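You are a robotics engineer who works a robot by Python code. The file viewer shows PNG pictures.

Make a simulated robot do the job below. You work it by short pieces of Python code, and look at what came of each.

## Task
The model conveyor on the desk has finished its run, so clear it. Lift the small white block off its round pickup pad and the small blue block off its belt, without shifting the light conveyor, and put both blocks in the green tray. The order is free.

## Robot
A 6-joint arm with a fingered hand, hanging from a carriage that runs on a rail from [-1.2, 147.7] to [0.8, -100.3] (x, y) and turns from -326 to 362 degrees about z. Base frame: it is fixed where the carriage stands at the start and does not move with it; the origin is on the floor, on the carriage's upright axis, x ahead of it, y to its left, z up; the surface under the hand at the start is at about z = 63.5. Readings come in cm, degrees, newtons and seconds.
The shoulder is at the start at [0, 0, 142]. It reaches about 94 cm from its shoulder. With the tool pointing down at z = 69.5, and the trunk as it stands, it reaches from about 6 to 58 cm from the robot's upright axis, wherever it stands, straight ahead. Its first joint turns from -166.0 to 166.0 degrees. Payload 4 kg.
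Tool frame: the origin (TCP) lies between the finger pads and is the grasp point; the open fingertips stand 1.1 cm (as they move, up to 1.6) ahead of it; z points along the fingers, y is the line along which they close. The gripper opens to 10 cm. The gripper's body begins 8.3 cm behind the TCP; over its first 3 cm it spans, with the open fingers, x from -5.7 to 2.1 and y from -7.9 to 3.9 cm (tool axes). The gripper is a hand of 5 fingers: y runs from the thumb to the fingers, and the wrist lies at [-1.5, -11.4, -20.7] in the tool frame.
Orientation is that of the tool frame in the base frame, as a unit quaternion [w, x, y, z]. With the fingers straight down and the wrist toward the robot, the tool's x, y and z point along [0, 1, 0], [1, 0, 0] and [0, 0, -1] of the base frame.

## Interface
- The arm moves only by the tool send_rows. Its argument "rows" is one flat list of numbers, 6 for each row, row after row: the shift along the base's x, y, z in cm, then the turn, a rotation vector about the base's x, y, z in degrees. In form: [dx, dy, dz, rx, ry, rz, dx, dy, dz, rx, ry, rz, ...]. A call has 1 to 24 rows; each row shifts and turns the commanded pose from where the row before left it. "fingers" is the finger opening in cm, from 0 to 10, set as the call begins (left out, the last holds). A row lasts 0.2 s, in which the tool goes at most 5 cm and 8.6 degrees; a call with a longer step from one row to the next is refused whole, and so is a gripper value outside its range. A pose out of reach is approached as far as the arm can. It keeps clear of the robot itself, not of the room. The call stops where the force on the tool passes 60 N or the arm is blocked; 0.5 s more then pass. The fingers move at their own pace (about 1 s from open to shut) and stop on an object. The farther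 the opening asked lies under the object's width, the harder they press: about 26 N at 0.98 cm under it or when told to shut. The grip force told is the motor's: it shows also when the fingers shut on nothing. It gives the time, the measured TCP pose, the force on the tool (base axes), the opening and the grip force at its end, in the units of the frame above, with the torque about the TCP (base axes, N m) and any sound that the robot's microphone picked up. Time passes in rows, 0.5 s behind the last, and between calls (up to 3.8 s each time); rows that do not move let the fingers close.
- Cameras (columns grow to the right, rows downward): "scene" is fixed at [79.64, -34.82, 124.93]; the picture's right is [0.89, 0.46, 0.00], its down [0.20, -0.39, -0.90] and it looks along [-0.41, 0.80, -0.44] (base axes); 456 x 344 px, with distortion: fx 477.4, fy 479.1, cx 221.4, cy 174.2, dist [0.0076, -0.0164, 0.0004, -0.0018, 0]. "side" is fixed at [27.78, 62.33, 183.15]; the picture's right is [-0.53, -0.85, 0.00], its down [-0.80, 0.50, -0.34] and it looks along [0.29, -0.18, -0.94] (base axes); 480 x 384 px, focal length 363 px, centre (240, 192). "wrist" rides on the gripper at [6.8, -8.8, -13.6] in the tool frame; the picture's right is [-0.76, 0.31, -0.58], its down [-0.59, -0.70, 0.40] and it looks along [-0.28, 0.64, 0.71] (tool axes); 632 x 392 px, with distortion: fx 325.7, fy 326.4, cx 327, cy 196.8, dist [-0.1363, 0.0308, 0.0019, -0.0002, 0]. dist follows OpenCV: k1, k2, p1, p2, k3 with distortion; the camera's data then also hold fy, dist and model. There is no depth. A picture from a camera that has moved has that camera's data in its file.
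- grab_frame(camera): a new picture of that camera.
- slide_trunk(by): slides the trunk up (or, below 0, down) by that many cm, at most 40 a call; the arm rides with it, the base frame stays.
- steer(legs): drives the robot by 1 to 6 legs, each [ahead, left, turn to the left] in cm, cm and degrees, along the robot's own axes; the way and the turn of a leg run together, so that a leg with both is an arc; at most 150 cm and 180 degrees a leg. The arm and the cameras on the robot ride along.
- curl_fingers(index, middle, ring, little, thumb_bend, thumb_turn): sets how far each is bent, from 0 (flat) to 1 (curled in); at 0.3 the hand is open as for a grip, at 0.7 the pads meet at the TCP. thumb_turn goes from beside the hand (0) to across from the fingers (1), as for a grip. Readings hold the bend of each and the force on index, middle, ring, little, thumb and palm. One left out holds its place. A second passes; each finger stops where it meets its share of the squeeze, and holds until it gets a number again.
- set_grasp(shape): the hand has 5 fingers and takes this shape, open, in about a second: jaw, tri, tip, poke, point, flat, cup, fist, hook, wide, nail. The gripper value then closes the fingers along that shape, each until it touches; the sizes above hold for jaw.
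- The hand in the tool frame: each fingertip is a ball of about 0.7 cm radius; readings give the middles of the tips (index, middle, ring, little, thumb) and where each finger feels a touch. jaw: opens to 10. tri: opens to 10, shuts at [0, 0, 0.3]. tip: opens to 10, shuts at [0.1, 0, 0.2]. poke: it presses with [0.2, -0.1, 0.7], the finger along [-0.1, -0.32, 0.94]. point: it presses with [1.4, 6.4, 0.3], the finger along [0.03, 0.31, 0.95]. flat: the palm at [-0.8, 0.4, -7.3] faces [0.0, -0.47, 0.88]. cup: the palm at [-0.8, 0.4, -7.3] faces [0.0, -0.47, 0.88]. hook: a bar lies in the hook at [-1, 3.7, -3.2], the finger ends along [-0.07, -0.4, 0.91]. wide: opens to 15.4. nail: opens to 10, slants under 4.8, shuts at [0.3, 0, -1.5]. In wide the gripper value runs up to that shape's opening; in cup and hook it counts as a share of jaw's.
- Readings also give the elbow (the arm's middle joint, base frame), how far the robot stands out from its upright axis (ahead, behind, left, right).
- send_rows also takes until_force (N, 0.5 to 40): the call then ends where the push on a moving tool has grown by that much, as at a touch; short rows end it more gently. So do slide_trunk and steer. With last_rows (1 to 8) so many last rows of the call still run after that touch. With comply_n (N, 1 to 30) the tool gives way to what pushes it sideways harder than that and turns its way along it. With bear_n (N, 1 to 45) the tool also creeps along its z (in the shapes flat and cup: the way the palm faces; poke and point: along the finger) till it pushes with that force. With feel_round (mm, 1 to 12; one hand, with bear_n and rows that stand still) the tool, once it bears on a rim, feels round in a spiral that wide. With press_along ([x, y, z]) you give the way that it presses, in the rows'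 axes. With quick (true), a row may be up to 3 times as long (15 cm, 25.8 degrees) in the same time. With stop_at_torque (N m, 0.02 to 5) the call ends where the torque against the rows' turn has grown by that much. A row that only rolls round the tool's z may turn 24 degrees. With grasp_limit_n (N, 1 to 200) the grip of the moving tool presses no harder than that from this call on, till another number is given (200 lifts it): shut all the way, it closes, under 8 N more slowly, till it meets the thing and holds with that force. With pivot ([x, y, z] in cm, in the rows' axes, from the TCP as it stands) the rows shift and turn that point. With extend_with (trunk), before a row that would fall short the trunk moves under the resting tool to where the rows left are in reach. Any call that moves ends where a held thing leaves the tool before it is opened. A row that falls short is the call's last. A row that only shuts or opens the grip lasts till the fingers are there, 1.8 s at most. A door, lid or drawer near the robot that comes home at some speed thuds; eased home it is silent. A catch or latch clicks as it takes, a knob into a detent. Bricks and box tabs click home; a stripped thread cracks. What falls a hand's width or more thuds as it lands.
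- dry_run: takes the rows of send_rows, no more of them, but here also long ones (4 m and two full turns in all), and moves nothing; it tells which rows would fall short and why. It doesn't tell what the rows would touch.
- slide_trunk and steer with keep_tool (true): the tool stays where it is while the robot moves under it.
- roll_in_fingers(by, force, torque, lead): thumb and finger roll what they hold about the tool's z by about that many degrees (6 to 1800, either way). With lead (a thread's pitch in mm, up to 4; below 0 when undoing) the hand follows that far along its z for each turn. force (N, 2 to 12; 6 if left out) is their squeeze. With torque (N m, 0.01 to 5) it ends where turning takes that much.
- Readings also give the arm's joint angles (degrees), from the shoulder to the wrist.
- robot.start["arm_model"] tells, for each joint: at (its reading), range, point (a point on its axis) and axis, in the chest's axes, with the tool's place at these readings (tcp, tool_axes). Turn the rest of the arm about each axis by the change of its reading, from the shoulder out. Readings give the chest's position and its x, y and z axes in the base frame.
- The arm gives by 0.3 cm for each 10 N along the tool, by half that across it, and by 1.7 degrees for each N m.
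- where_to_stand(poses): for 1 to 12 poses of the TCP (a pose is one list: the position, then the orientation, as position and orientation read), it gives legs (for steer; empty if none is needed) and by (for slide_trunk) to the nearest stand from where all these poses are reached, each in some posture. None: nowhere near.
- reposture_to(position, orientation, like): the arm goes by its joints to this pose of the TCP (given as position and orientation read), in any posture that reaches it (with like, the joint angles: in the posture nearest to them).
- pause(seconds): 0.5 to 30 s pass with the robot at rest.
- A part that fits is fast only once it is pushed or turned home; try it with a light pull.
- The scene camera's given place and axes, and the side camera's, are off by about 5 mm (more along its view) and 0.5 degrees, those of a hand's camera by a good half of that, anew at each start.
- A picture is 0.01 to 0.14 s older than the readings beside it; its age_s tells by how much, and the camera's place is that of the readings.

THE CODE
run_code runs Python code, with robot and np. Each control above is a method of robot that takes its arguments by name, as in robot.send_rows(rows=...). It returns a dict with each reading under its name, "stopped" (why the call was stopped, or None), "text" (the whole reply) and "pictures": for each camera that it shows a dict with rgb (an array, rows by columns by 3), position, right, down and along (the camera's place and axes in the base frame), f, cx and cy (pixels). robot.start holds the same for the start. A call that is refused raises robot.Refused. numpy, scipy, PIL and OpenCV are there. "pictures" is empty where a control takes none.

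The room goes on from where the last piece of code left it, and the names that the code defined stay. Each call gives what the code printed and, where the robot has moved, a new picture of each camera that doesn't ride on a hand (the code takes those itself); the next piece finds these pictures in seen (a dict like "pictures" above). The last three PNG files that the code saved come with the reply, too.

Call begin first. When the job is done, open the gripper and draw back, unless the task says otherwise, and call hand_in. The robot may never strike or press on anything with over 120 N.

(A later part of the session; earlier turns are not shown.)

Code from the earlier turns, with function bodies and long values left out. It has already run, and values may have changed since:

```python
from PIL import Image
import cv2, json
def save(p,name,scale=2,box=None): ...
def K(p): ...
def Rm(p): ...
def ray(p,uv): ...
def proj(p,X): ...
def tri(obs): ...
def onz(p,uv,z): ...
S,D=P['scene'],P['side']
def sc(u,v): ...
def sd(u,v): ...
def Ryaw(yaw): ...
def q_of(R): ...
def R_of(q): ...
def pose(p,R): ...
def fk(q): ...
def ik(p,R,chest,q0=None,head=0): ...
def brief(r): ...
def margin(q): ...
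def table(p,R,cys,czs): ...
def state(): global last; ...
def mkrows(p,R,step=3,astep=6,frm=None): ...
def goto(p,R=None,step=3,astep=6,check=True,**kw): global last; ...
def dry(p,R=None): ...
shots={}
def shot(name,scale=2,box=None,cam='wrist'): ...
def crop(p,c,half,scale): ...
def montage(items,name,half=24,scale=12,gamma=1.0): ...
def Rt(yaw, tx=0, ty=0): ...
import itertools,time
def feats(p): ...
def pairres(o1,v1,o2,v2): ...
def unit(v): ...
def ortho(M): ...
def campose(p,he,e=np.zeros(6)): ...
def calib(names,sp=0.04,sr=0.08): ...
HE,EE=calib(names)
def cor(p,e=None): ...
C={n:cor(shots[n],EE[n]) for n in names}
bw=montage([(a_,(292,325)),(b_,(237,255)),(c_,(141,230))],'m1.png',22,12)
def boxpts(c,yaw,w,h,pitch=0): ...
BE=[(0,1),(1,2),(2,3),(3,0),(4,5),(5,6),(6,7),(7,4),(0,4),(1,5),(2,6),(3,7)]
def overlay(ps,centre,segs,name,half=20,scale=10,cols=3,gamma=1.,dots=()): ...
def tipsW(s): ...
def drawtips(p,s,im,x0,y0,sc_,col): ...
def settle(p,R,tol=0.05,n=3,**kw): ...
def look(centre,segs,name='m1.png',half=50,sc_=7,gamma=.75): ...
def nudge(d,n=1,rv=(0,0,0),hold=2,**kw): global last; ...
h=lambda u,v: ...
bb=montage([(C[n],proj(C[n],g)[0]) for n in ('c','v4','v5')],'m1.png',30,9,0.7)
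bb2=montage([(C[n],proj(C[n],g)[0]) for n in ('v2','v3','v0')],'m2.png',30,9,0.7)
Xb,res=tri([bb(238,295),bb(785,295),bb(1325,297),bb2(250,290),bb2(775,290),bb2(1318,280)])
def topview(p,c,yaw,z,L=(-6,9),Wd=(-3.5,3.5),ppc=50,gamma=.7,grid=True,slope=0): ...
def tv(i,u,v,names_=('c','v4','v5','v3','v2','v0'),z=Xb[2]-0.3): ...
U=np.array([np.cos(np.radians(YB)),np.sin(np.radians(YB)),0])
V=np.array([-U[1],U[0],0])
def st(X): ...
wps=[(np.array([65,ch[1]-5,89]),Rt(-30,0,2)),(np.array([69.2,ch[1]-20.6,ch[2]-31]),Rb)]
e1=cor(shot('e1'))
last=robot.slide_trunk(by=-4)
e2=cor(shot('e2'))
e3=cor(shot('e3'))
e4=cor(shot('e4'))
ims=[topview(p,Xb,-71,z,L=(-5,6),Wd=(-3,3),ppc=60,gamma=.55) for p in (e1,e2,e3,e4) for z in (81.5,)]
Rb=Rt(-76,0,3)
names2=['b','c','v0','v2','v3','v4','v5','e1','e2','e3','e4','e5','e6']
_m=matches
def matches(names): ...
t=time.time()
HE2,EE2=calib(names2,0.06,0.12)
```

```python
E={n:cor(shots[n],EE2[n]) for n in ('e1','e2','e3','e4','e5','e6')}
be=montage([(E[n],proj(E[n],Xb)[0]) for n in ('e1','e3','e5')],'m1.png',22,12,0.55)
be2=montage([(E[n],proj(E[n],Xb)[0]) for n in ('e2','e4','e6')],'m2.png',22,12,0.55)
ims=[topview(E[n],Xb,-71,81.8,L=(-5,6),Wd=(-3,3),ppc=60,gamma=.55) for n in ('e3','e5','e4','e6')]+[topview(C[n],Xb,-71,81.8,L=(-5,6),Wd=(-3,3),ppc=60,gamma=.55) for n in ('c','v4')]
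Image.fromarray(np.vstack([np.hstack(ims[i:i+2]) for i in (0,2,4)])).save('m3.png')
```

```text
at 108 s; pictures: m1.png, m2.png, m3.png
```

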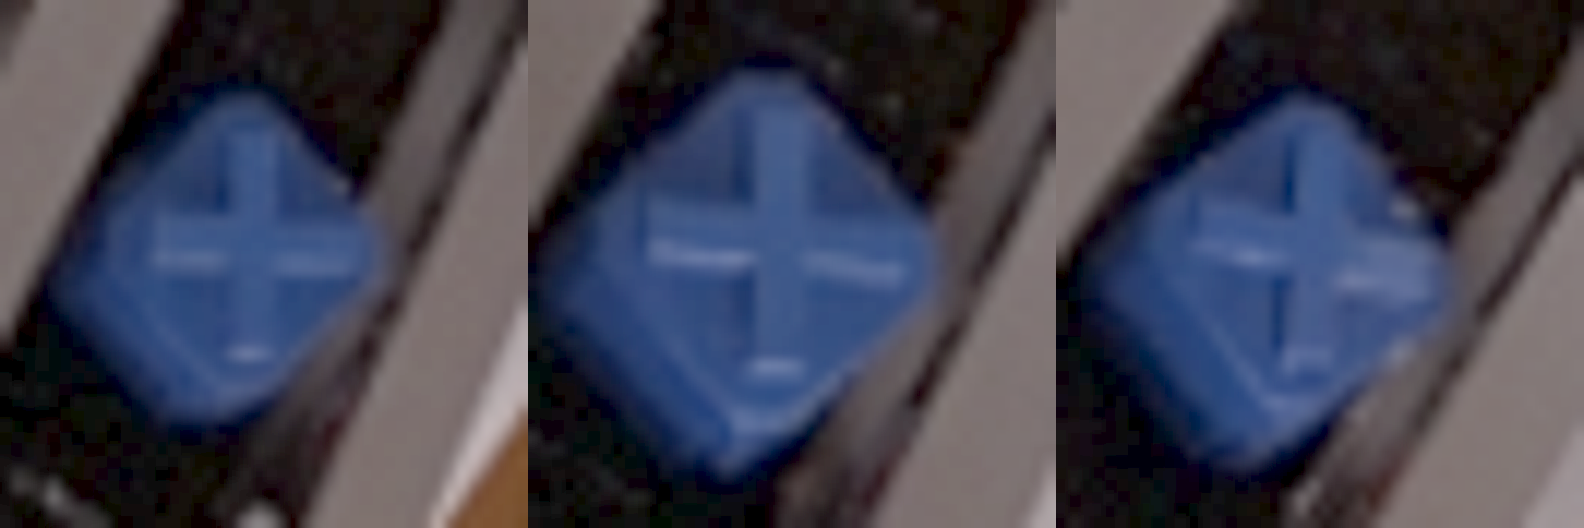

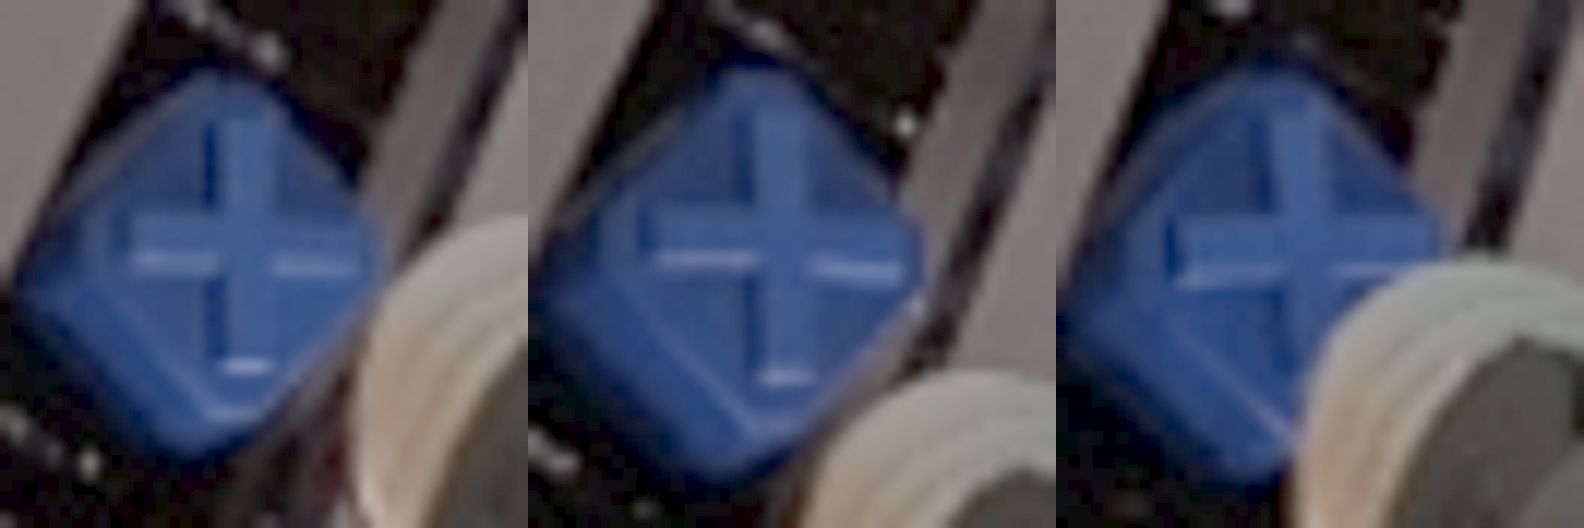

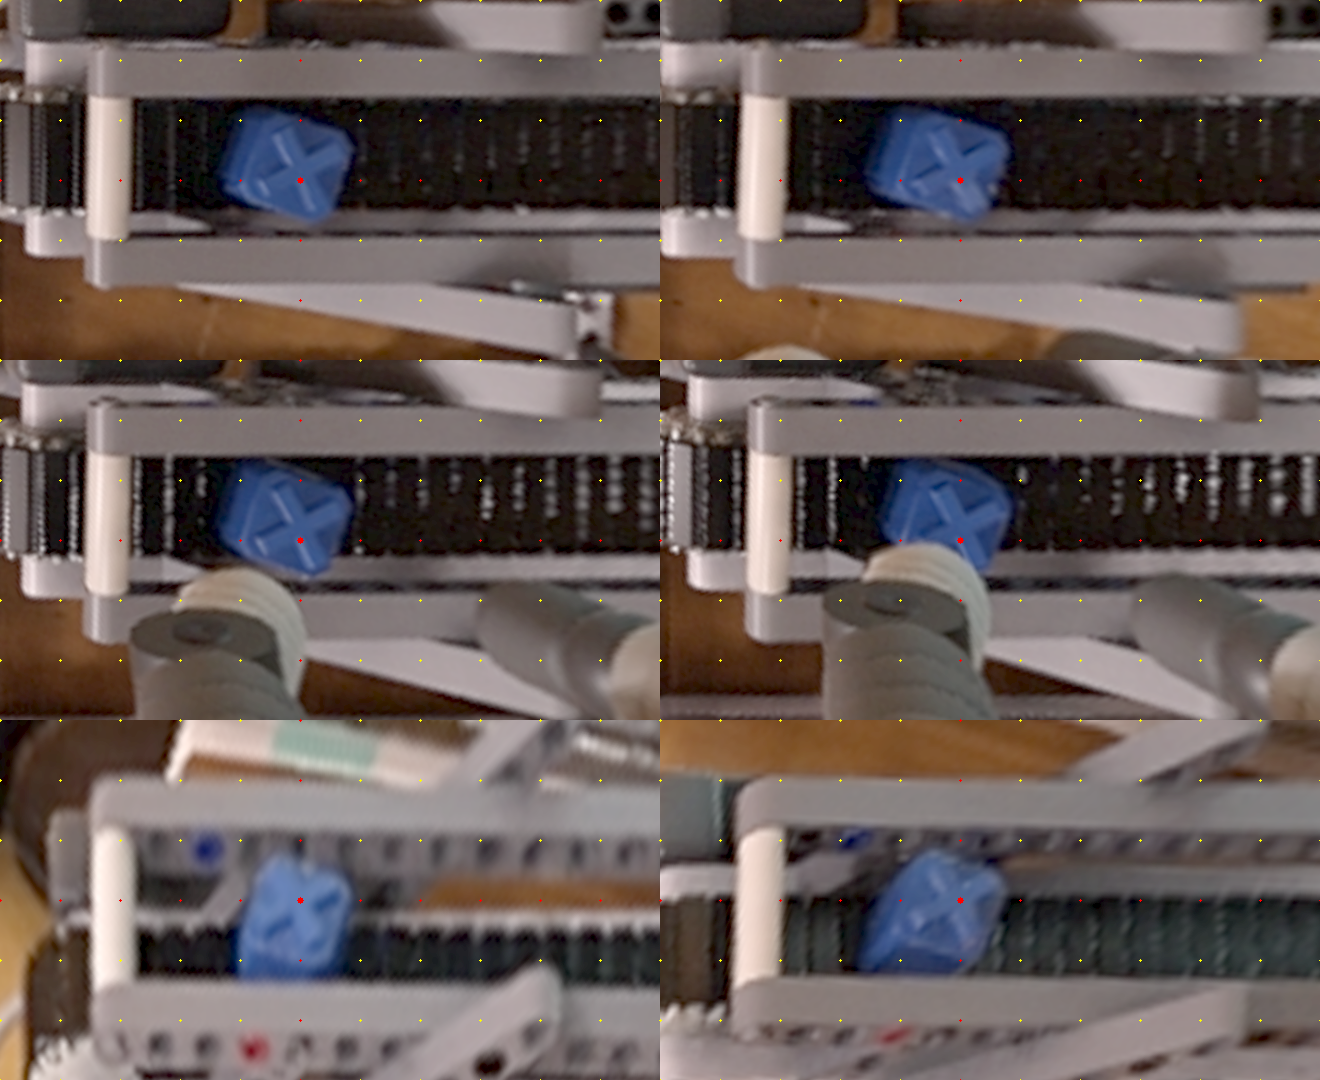

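```python
oe=[be(255,238),be(780,232),be(1318,243),be2(247,238),be2(783,233),be2(1305,238)]
X1,r_=tri(oe);print(X1,st(X1),r_)
ob=[bb(238,295),bb(785,295),bb(1325,297),bb2(250,290),bb2(775,290),bb2(1318,280)]
X2,r_=tri(oe+ob);print(X2,st(X2),r_)
HE_old=HE.copy(); HE=HE2
oe2=[(cor(shots[n],EE2[n]),uv) for n,(p,uv) in zip(('e1','e3','e5','e2','e4','e6'),oe)]
ob2=[(cor(shots[n],EE2[n]),uv) for n,(p,uv) in zip(('c','v4','v5','v2','v3','v0'),ob)]
for o in (oe2,ob2,oe2+ob2):
    X,r_=tri(o);print('HE2',X,st(X),r_)
ow=[(cor(shots[n],EE2[n]),uv) for n,(p,uv) in zip(('b','c'),(bw(855,235),bw(1347,225)))]+[(cor(shots['a']),bw(312,255)[1])]
print('white with HE2',tri(ow))
HE=HE_old
print('touch floor check'); print(st(last['position']),[st(T) for T in tipsW(last)])
```

```text
[69.37 19.32 81.55] [ 0.15  0.15 81.55] [0.01, 0.01, 0.01, 0.01, 0.02, 0.0]
[69.34 19.36 81.53] [ 0.1   0.14 81.53] [0.05, 0.07, 0.05, 0.04, 0.07, 0.06, 0.1, 0.04, 0.06, 0.08, 0.07, 0.15]
HE2 [69.32 19.39 81.58] [6.000e-02 1.300e-01 8.158e+01] [0.02, 0.01, 0.01, 0.01, 0.02, 0.01]
HE2 [69.29 19.39 81.52] [5.000e-02 1.000e-01 8.152e+01] [0.04, 0.06, 0.04, 0.06, 0.04, 0.08]
HE2 [69.31 19.37 81.51] [8.000e-02 1.100e-01 8.151e+01] [0.01, 0.03, 0.02, 0.01, 0.04, 0.02, 0.05, 0.06, 0.03, 0.05, 0.04, 0.09]
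white with HE2 (array([55.51, 19.73, 77.89]), [0.05, 0.02, 0.03])
touch floor check
[2.000e-01 3.000e-02 8.541e+01] [array([ 1.890e+00, -8.000e-02,  8.511e+01]), array([-0.97, -0.94, 88.52]), array([-1.65, -2.32, 89.29]), array([-1.68, -3.42, 90.12]), array([-1.68,  0.23, 85.16])]
at 108 s; pictures: none, as the robot has not moved
```

```python
HE=HE2
Xb=np.array([69.31,19.38,81.53])
def W_(s,t,z): return np.array([Xb[0],Xb[1],0])+s*U+t*V+[0,0,z]
bpb=boxpts(Xb-[0,0,0.15],-89,1.56,1.05)
bsegs=[(bpb[i],bpb[j]) for i,j in BE[:4]]+[(W_(-3.2,-1.16,81.55),W_(4,-1.16,81.55)),(W_(-3.2,1.24,81.75),W_(4,1.24,81.75)),(W_(-3.15,-1.16,81.3),W_(-3.15,1.24,81.4))]
def trunk(by,**kw):
    global last
    last=robot.slide_trunk(by=by,**kw); s=last['stopped']; state()
    print(s,last['position'],'F',last.get('mean force'),last['finger forces'],last.get('touch'),'tips',[st(T).tolist() for T in tipsW(last)[[0,4]]])
trunk(-1.6)
trunk(-0.8)
w1,s1=look(Xb+[0,0,.5],bsegs,half=56,sc_=7,gamma=.55)
```

```text
None [69.17, 19.32, 83.93] F [0.1, -0.39, -0.16] [0.0, 0.1, 0.1, 0.0, 0.0, 0.0] None tips [[1.8, -0.33, 83.52], [-1.87, 0.05, 83.68]]
None [69.22, 19.33, 83.04] F [0.04, 0.18, -0.01] [0.0, 0.0, 0.0, 0.0, 0.0, 0.0] None tips [[1.81, -0.28, 82.63], [-1.86, 0.1, 82.79]]
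at 111 s; pictures: scene, side, m1.png
```

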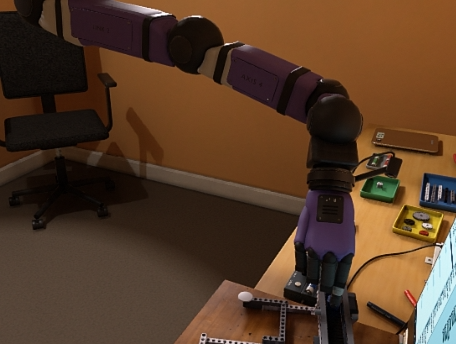

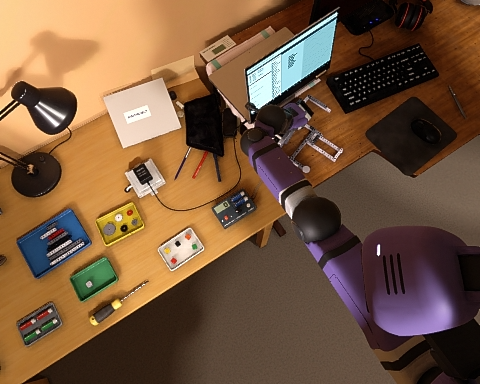

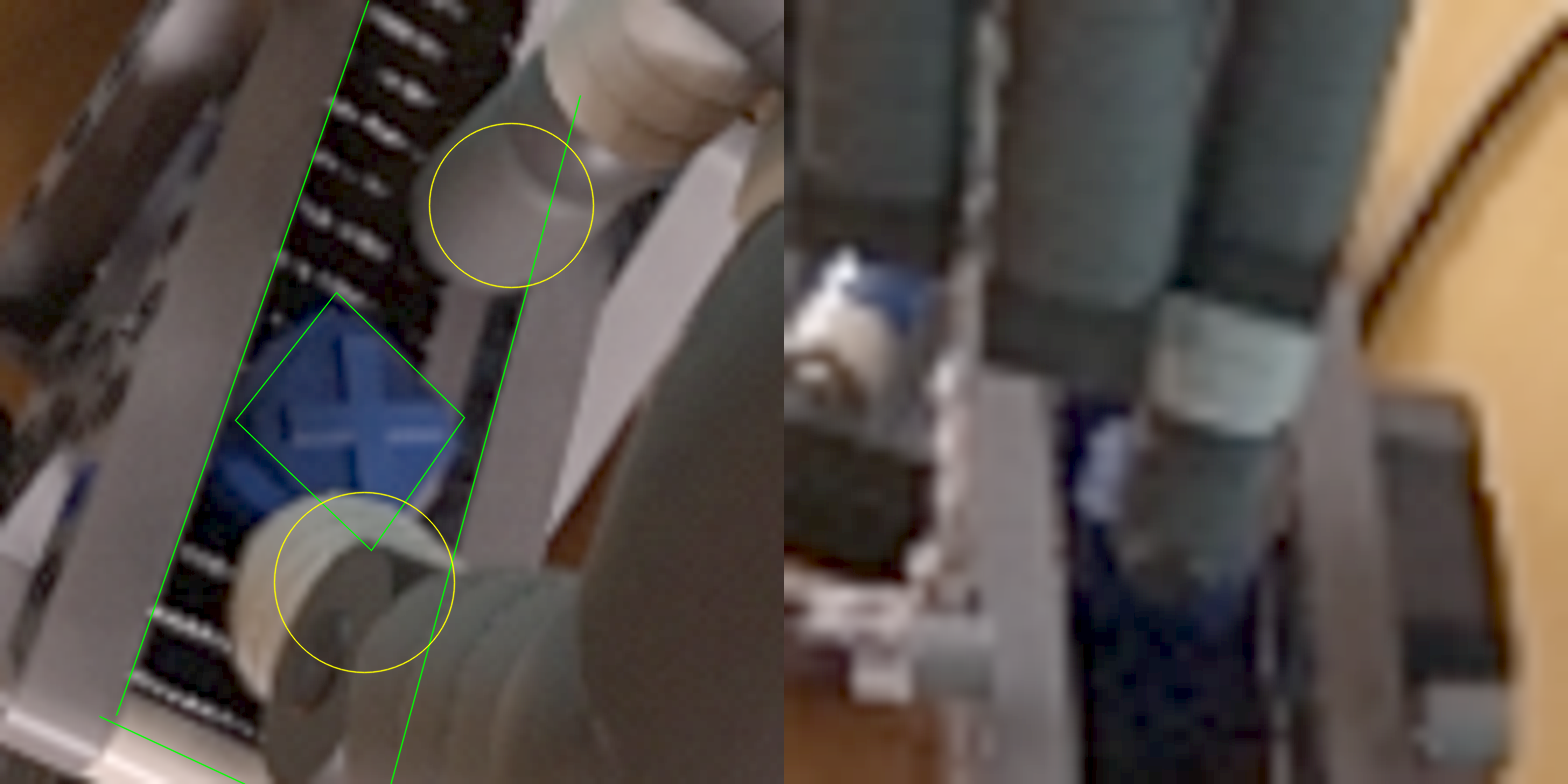

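```python
def relcheck(w):
    # locate blue X in the picture by template from view e4, give apparent shift of the scene (s,t)
    ref=topview(cor(shots['e3'],EE2['e3']),Xb,-71,Xb[2],L=(-.7,.7),Wd=(-.5,.7),ppc=60,gamma=.6,grid=False)
    cur=topview(w,Xb,-71,Xb[2],L=(-1.3,1.3),Wd=(-1.1,1.3),ppc=60,gamma=.6,grid=False)
    m=cv2.matchTemplate(cur[...,1],ref[...,1],cv2.TM_CCOEFF_NORMED);_,v,_,(x,y)=cv2.minMaxLoc(m)
    return round(x/60-.6,2),round(.6-y/60,2),round(v,2)
print(relcheck(w1))
nudge(0.12*U+0.1*V,1,hold=3); state()
w1,s1=look(Xb+[0,0,.5],bsegs,'m2.png',half=56,sc_=7,gamma=.55); print(relcheck(w1),[st(T).tolist() for T in tipsW(last)[[0,4]]])
trunk(-0.5)
w1,s1=look(Xb+[0,0,.5],bsegs,half=56,sc_=7,gamma=.55); print(relcheck(w1))
```

```text
(0.0, -0.07, 0.67)
None [69.26, 19.18, 83.1] F [0.1, -0.4, 0.1] [0.0, 0.1, 0.1, 0.0, 0.0, 0.0] w 2.31 0.0 {}
(0.03, -0.03, 0.58) [[1.96, -0.29, 82.69], [-1.72, 0.1, 82.85]]
None [69.37, 19.31, 82.54] F [-0.22, 0.01, -0.02] [0.0, 0.1, 0.0, 0.0, 0.0, 0.0] None tips [[1.88, -0.14, 82.13], [-1.79, 0.24, 82.29]]
(0.02, -0.1, 0.6)
at 114 s; pictures: scene, side, m2.png, m1.png
```

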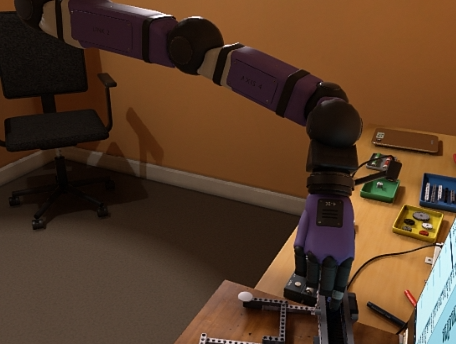

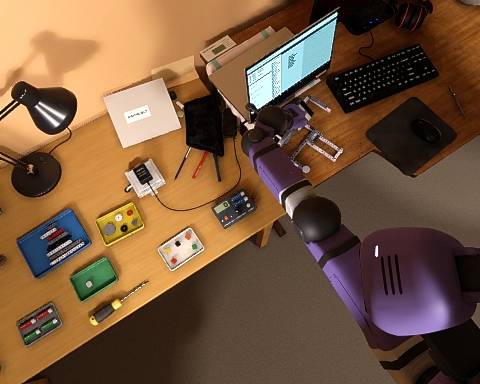

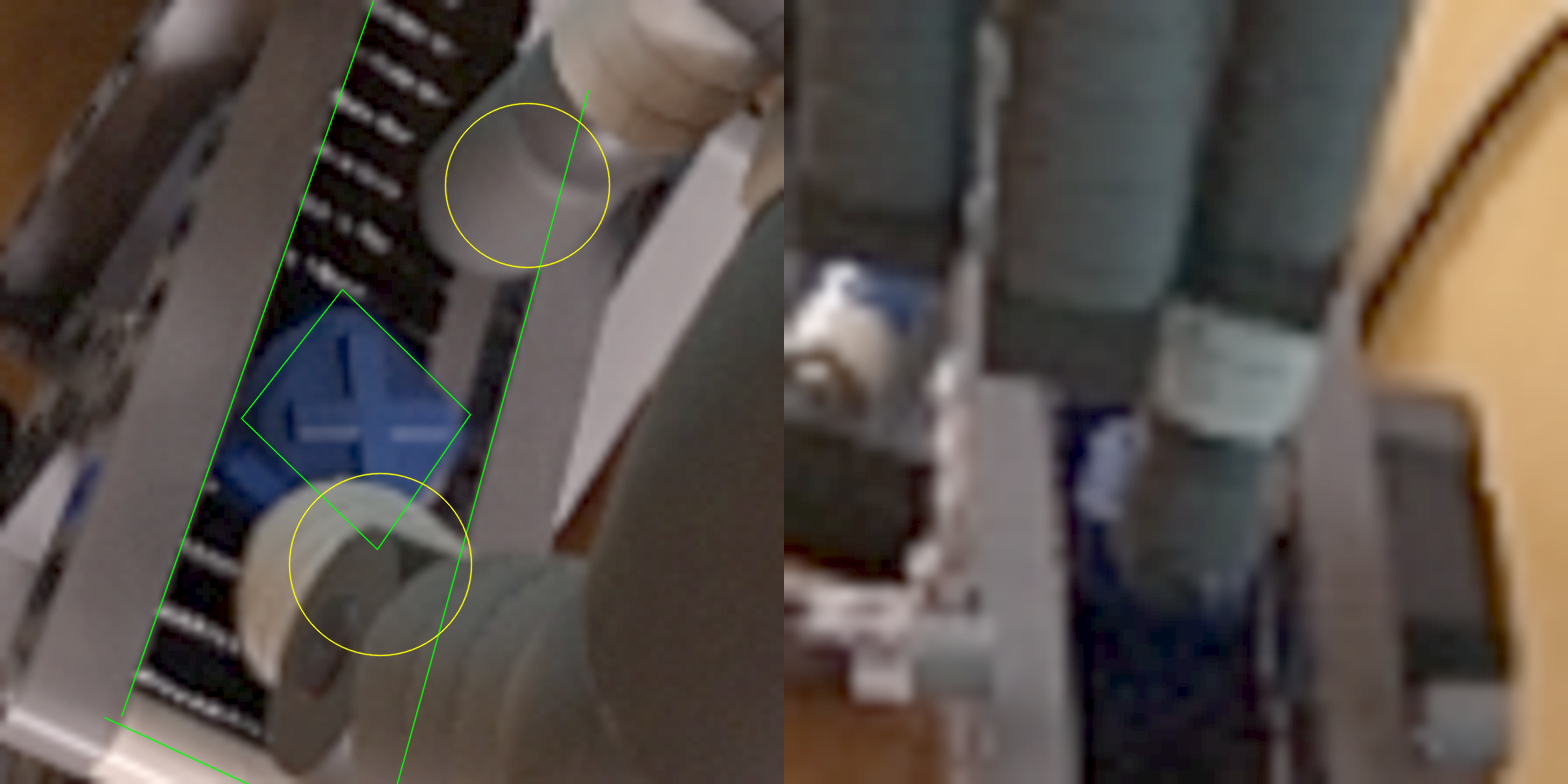

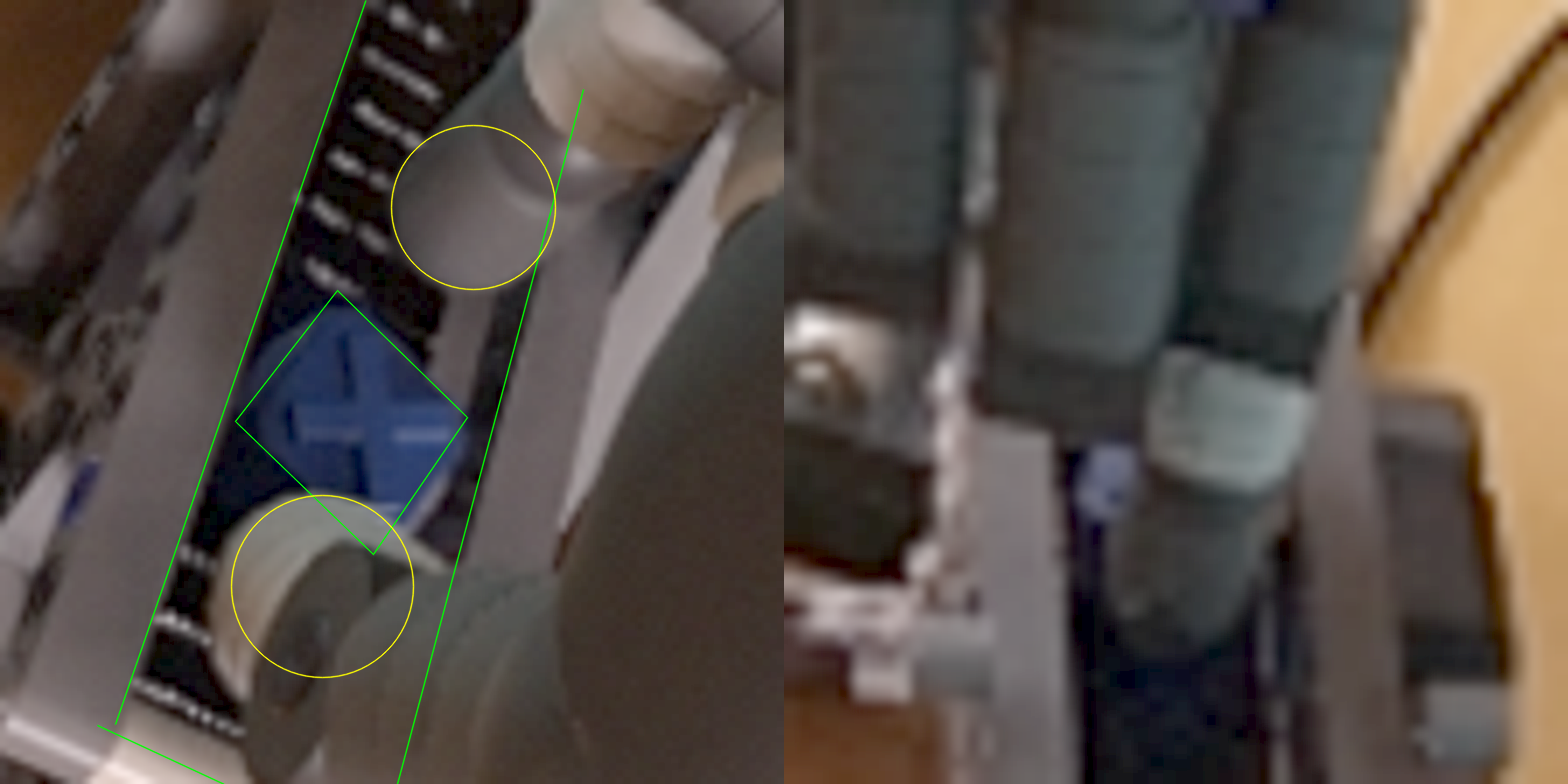

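```python
def gray(p): return cv2.cvtColor(p['rgb'],cv2.COLOR_RGB2GRAY).astype(np.float32)
def shift(p,ref,box):
    x0,y0,x1,y1=box;M=np.eye(2,3,dtype=np.float32);M[:,2]=(x0,y0)
    cc,M=cv2.findTransformECC(gray(ref)[y0:y1,x0:x1],gray(p),M,cv2.MOTION_TRANSLATION,(3,60,1e-5),None,3)
    return (M[:,2]-(x0,y0)).round(2).tolist()
boxes=[(198,330,235,343),(254,297,290,318)]
def conv():
    s=robot.grab_frame(camera='scene')['pictures']['scene']; return [shift(s,S,b_) for b_ in boxes]
print(conv())
nudge(0.1*U,1,hold=3)
for dz in (-0.4,-0.3,-0.2):
    trunk(dz); cs=conv(); print(cs)
    if max(last['finger forces'])>0.3 or np.abs(cs).max()>0.4: break
w1,s1=look(Xb+[0,0,.5],bsegs,half=56,sc_=7,gamma=.55); print(relcheck(w1))
```

```text
[[-0.01, -0.17], [-0.06, -0.02]]
None [69.36, 19.28, 82.59] F [0.2, -0.9, 0.9] [0.1, 0.1, 0.0, 0.0, 0.0, 0.1] w 2.31 0.0 {}
None [69.31, 19.0, 82.28] F [-0.25, -0.1, 0.35] [0.0, 0.0, 0.1, 0.0, 0.1, 0.1] None tips [[2.15, -0.3, 81.87], [-1.52, 0.08, 82.03]]
[[-0.03, -0.17], [-0.04, -0.02]]
None [69.41, 19.11, 81.83] F [0.25, -0.04, 0.09] [0.0, 0.0, 0.0, 0.1, 0.0, 0.0] None tips [[2.08, -0.17, 81.42], [-1.59, 0.21, 81.58]]
[[-0.02, -0.18], [-0.05, -0.02]]
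None [69.46, 19.12, 81.83] F [-0.44, -0.18, 1.74] [0.0, 0.0, 0.0, 0.0, 1.6, 0.0] [None, None, None, None, [0.39, -2.13, 1.21]] tips [[2.09, -0.12, 81.43], [-1.58, 0.26, 81.57]]
[[-0.02, -0.19], [-0.04, -0.0]]
(0.07, -0.07, 0.63)
at 118 s; pictures: scene, side, m1.png
```

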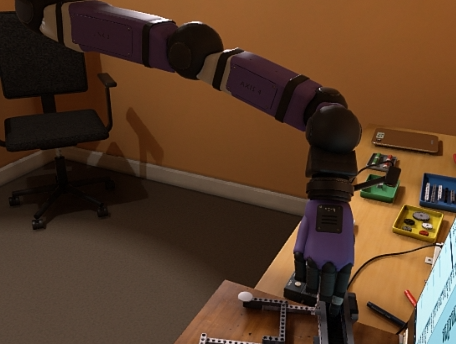

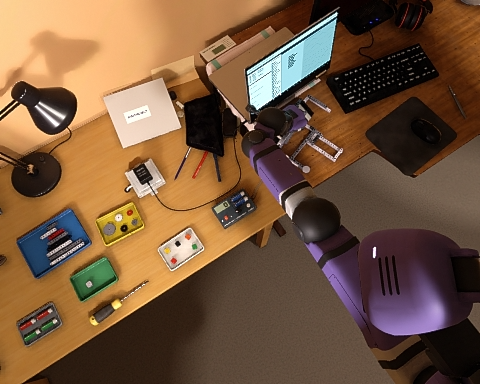

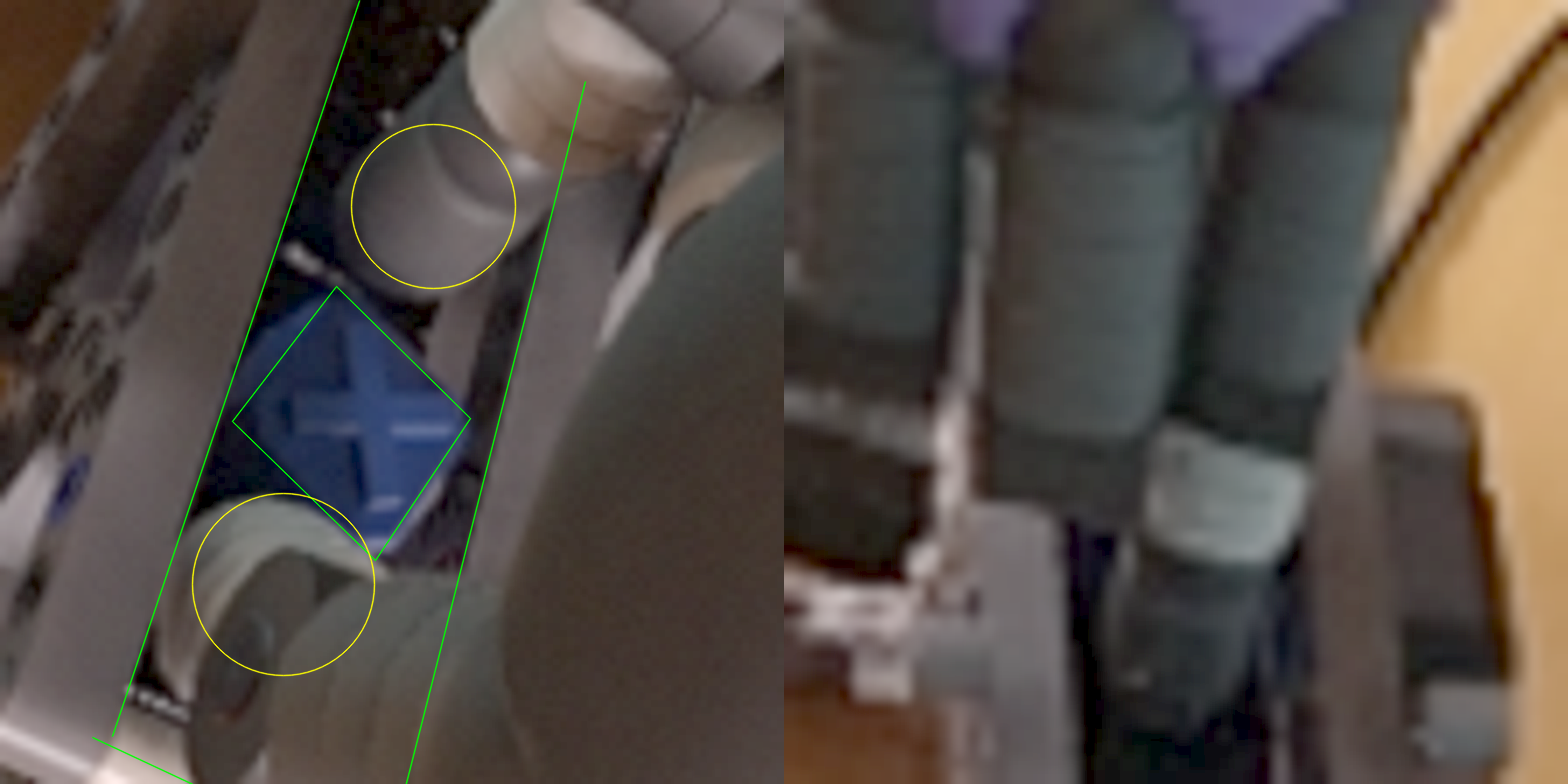

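```python
for i in range(3):
    trunk(0.05); print(last['chest position'])
    if max(last['finger forces'])<0.3: break
print(conv())
```

```text
None [69.32, 19.09, 81.77] F [-0.71, -0.16, 0.43] [0.0, 0.1, 0.0, 0.0, 0.7, 0.0] [None, None, None, None, [0.27, -2.05, 1.24]] tips [[2.07, -0.26, 81.36], [-1.6, 0.12, 81.52]]
[-0.34, 40.29, 115.03]
None [69.32, 19.09, 81.77] F [0.1, 0.01, 0.56] [0.1, 0.0, 0.0, 0.0, 0.5, 0.0] [None, None, None, None, [0.23, -2.06, 1.26]] tips [[2.07, -0.26, 81.36], [-1.6, 0.12, 81.52]]
[-0.34, 40.29, 115.02]
None [69.42, 19.14, 81.84] F [0.21, 0.03, 0.39] [0.1, 0.0, 0.1, 0.0, 0.0, 0.1] None tips [[2.06, -0.15, 81.43], [-1.62, 0.23, 81.59]]
[-0.34, 40.34, 115.18]
[[-0.02, -0.17], [-0.03, -0.0]]
at 122 s; pictures: scene, side
```

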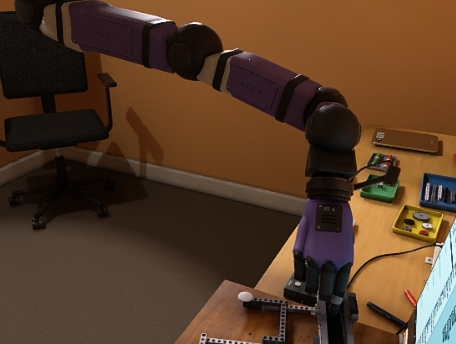

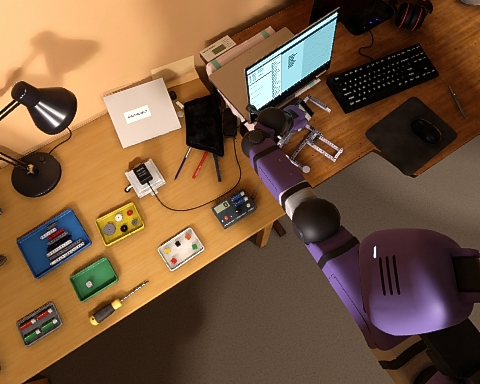

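```python
print('white',np.array(sc(445,242))-proj(S,(55.51,19.73,77.89))[0],'blue',np.array(sc(1148,305))-proj(S,Xb)[0])
w2=cor(robot.grab_frame(camera='wrist')['pictures']['wrist'])
ims=[topview(w2,Xb,-71,z,L=(-3.5,3.5),Wd=(-2.5,2.5),ppc=100,gamma=.55) for z in (81.53,)]+[topview(cor(shots['e3'],EE2['e3']),Xb,-71,81.53,L=(-3.5,3.5),Wd=(-2.5,2.5),ppc=100,gamma=.55)]
Image.fromarray(np.hstack(ims)).save('m1.png')
C2={n:cor(shots[n],EE2[n]) for n in names2}
bpb=boxpts(Xb-[0,0,0.18],-89,1.56,1.0)
overlay([C2[n] for n in ('v4','v3','v5','e3','e4')]+[w2],Xb-[0,0,.3],[(bpb[i],bpb[j]) for i,j in BE],'m2.png',half=24,scale=10,gamma=.55,dots=[Xb])
```

```text
white [1.83610318 9.35361895] blue [0.34392043 8.11950423]
at 122 s; pictures: m1.png, m2.png
```

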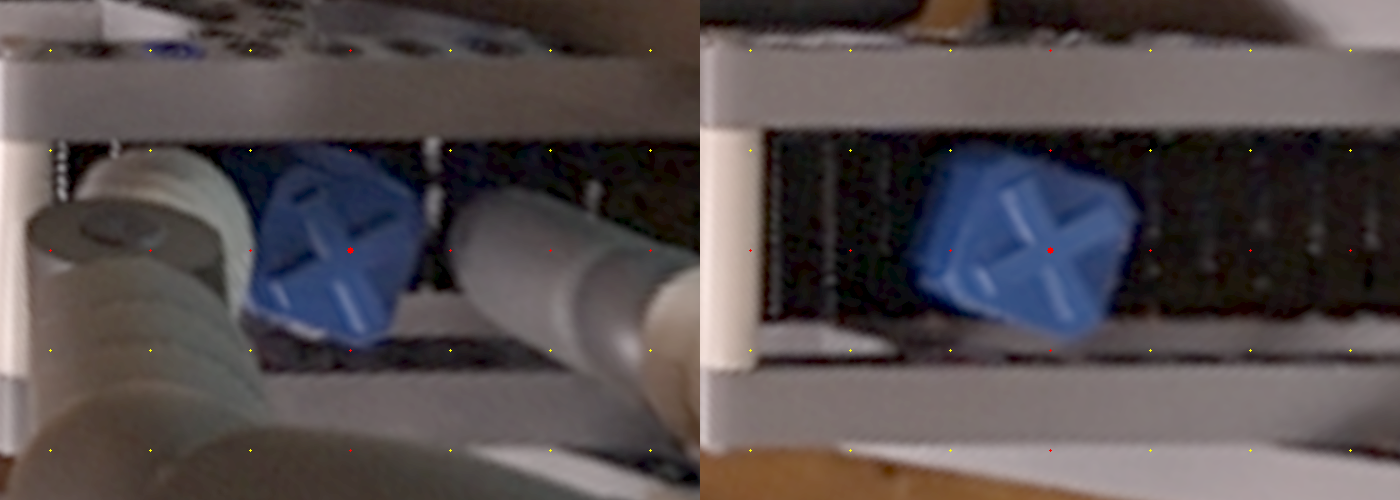

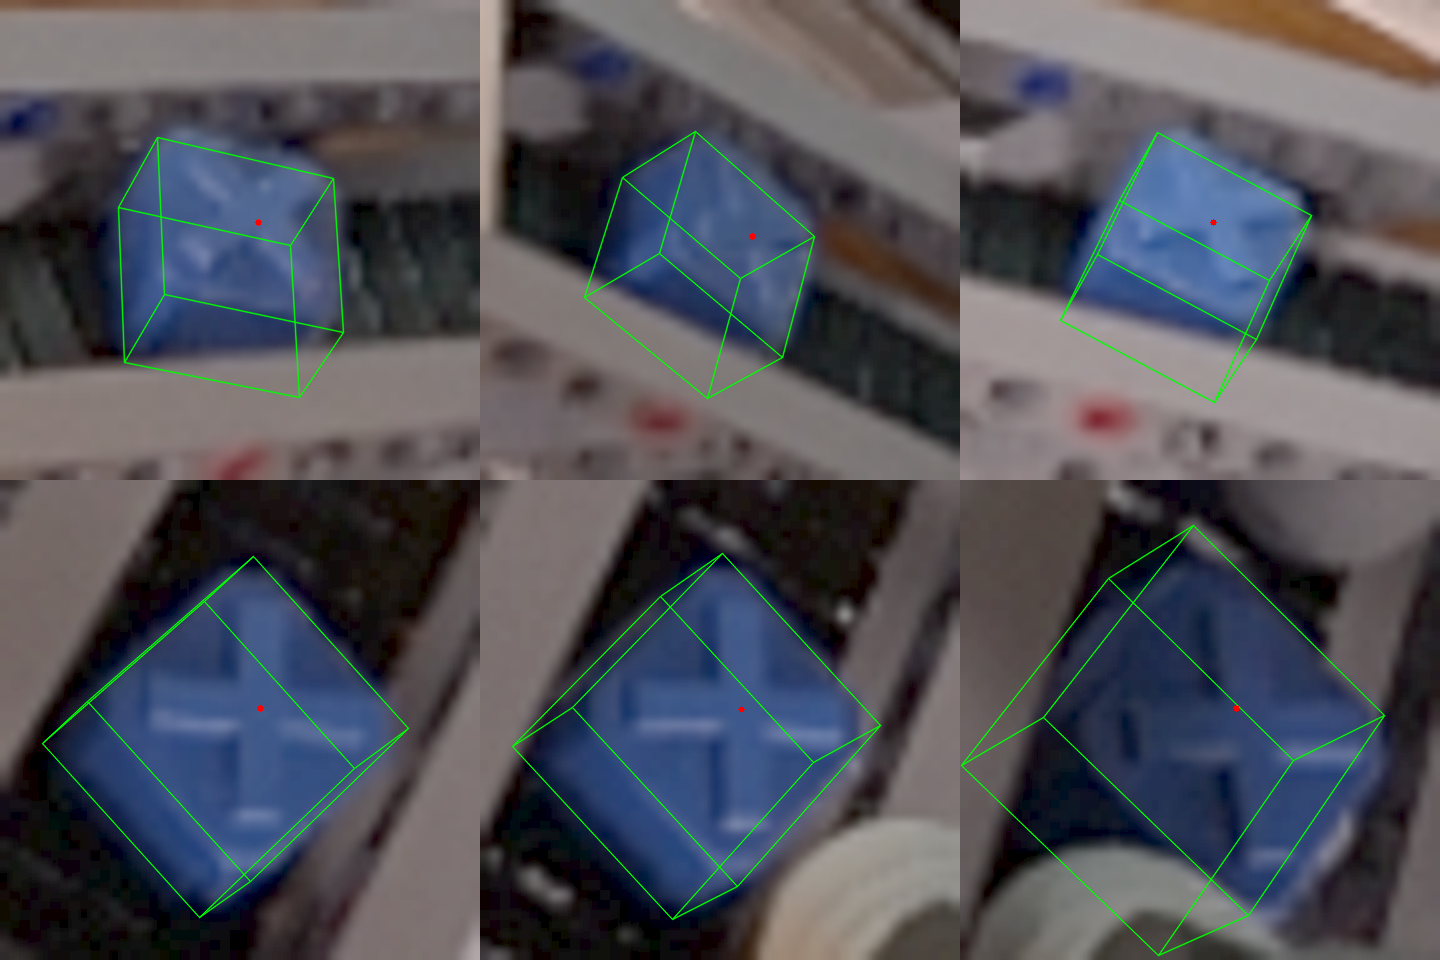

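```python
nudge((0,0,0),1,hold=9,fingers=0,grasp_limit_n=4)
state();print(last['text']);print(conv())
w1,s1=look(Xb+[0,0,.5],bsegs,half=56,sc_=7,gamma=.55)
```

```text
None [69.42, 19.14, 81.84] F [0.4, -0.5, 0.0] [3.2, 0.0, 0.0, 0.0, 3.2, 0.0] w 1.34 4.1 {'touch': [[0.04, 1.04, 0.39], None, None, None, [0.06, -0.54, 0.33]]}
time_s: 124.9
position: [69.42, 19.14, 81.84]
orientation: [-0.002, 0.992, 0.122, 0.025]
ft_force: [-0.5, 1.1, 0.0]
mean force: [-0.06, -0.03, 0.17]
torque: [-0.02, 0.03, 0.01]
gripper_width: 1.34
gripper_force: 3.5
shape: tip
bend: [0.63, 0.98, 0.99, 1.0, 0.66, 1.0]
finger forces: [3.2, 0.1, 0.0, 0.1, 3.2, 0.0]
fingertips: [[0.07, 1.51, 0.29], [-0.9, -1.53, -4.42], [-2.33, -1.77, -4.97], [-3.17, -1.77, -5.8], [-0.04, -1.19, 0.27]]
touch: [[0.06, 1.01, 0.29], -, -, -, [-0.01, -0.61, 0.27]]
joint angles: [3.3, 75.7, 0.0, 7.5, 61.1, -49.9, 14.6]
elbow: [36.72, 37.98, 109.79]
trunk travel left (down, up): [-26.6, 33.4]
robot x, y, heading: [-0.2, 40.42, 0.1]
stands out: [74.7, 9.4, 12.4, 25.6]
chest position: [-0.34, 40.34, 115.18]
chest axes: [[1.0, -0.0029, 0.0], [0.0029, 1.0, 0.0], [0.0, 0.0, 1.0]]
[[-0.02, -0.17], [-0.06, -0.03]]
at 125 s; pictures: scene, side, m1.png
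```

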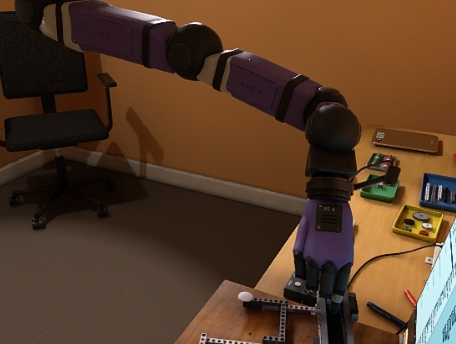

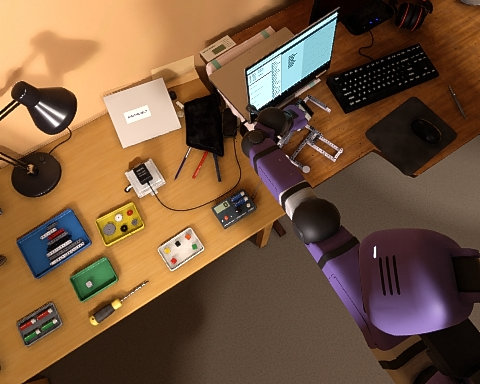

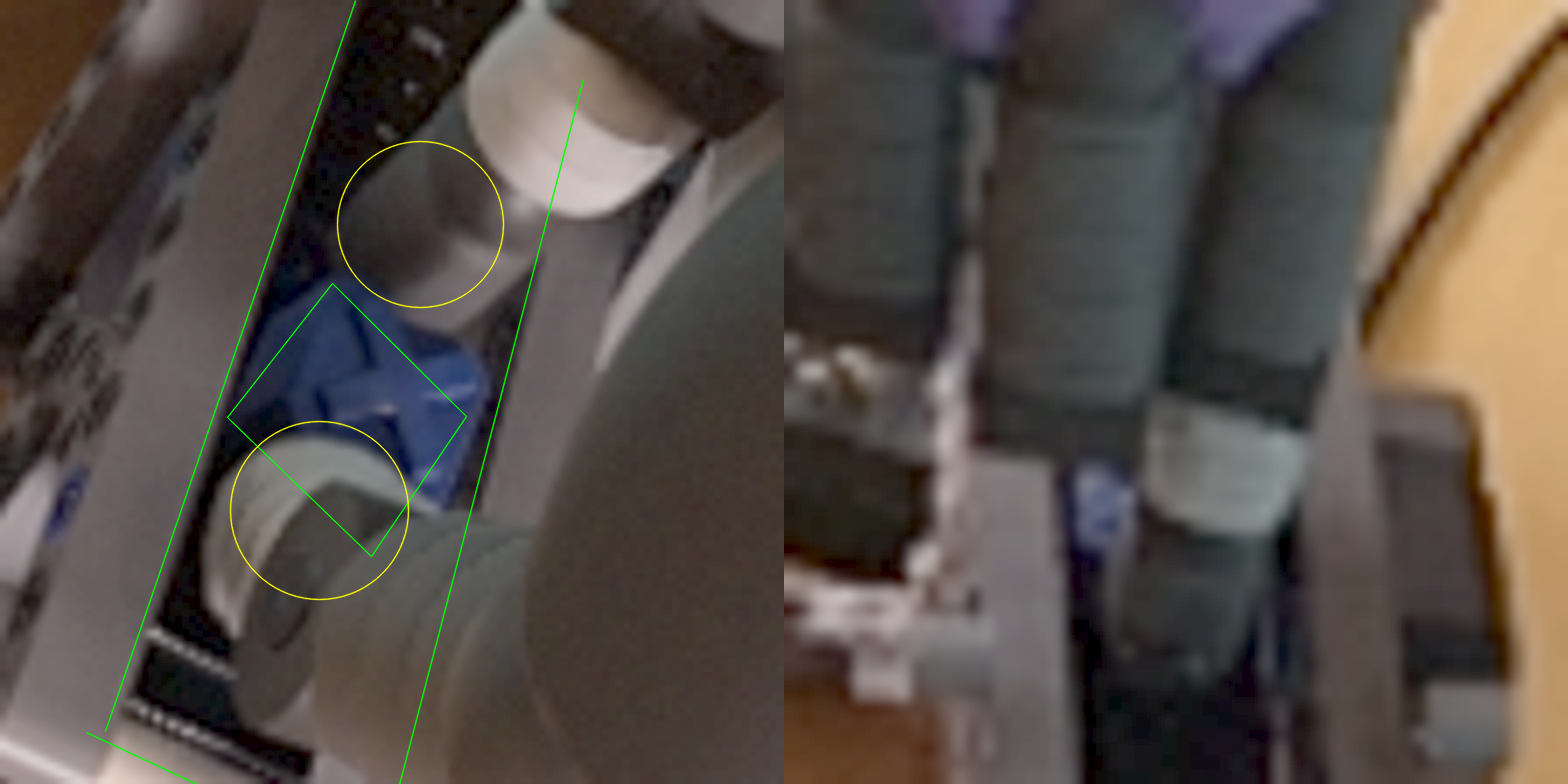

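```python
for dz in (0.3,0.5,0.7,1.5):
    trunk(dz); cs=conv(); print(cs,last['gripper_width'])
    if min(last['finger forces'][0],last['finger forces'][4])<1.5 or np.abs(cs).max()>0.4: break
w1,s1=look(Xb+[0,0,2],bsegs,half=56,sc_=7,gamma=.55)
```

```text
None [69.41, 19.08, 82.2] F [0.04, 0.0, -0.2] [3.2, 0.0, 0.1, 0.1, 3.2, 0.0] [[0.04, 1.03, 0.37], None, None, None, [-0.02, -0.6, 0.37]] tips [[1.83, -0.05, 81.92], [-0.87, 0.07, 81.93]]
[[-0.01, -0.17], [-0.04, -0.02]] 1.34
None [69.37, 19.16, 82.68] F [0.18, 0.21, 0.06] [3.2, 0.1, 0.0, 0.0, 3.3, 0.0] [[0.09, 1.03, 0.36], None, None, None, [0.02, -0.59, 0.31]] tips [[1.74, -0.06, 82.4], [-0.96, 0.06, 82.41]]
[[-0.02, -0.19], [-0.03, 0.02]] 1.34
None [69.35, 19.09, 83.34] F [-0.05, -0.39, -0.11] [3.2, 0.1, 0.0, 0.1, 3.2, 0.0] [[0.16, 0.96, 0.28], None, None, None, [-0.06, -0.57, 0.29]] tips [[1.8, -0.11, 83.06], [-0.9, 0.02, 83.07]]
[[-0.01, -0.17], [-0.04, 0.03]] 1.34
None [69.31, 19.14, 84.86] F [0.01, -0.13, -0.25] [3.3, 0.0, 0.0, 0.0, 3.2, 0.0] [[0.05, 0.93, 0.25], None, None, None, [0.0, -0.58, 0.3]] tips [[1.74, -0.12, 84.58], [-0.96, -0.0, 84.59]]
[[-0.01, -0.16], [-0.03, 0.02]] 1.34
at 130 s; pictures: scene, side, m1.png
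```

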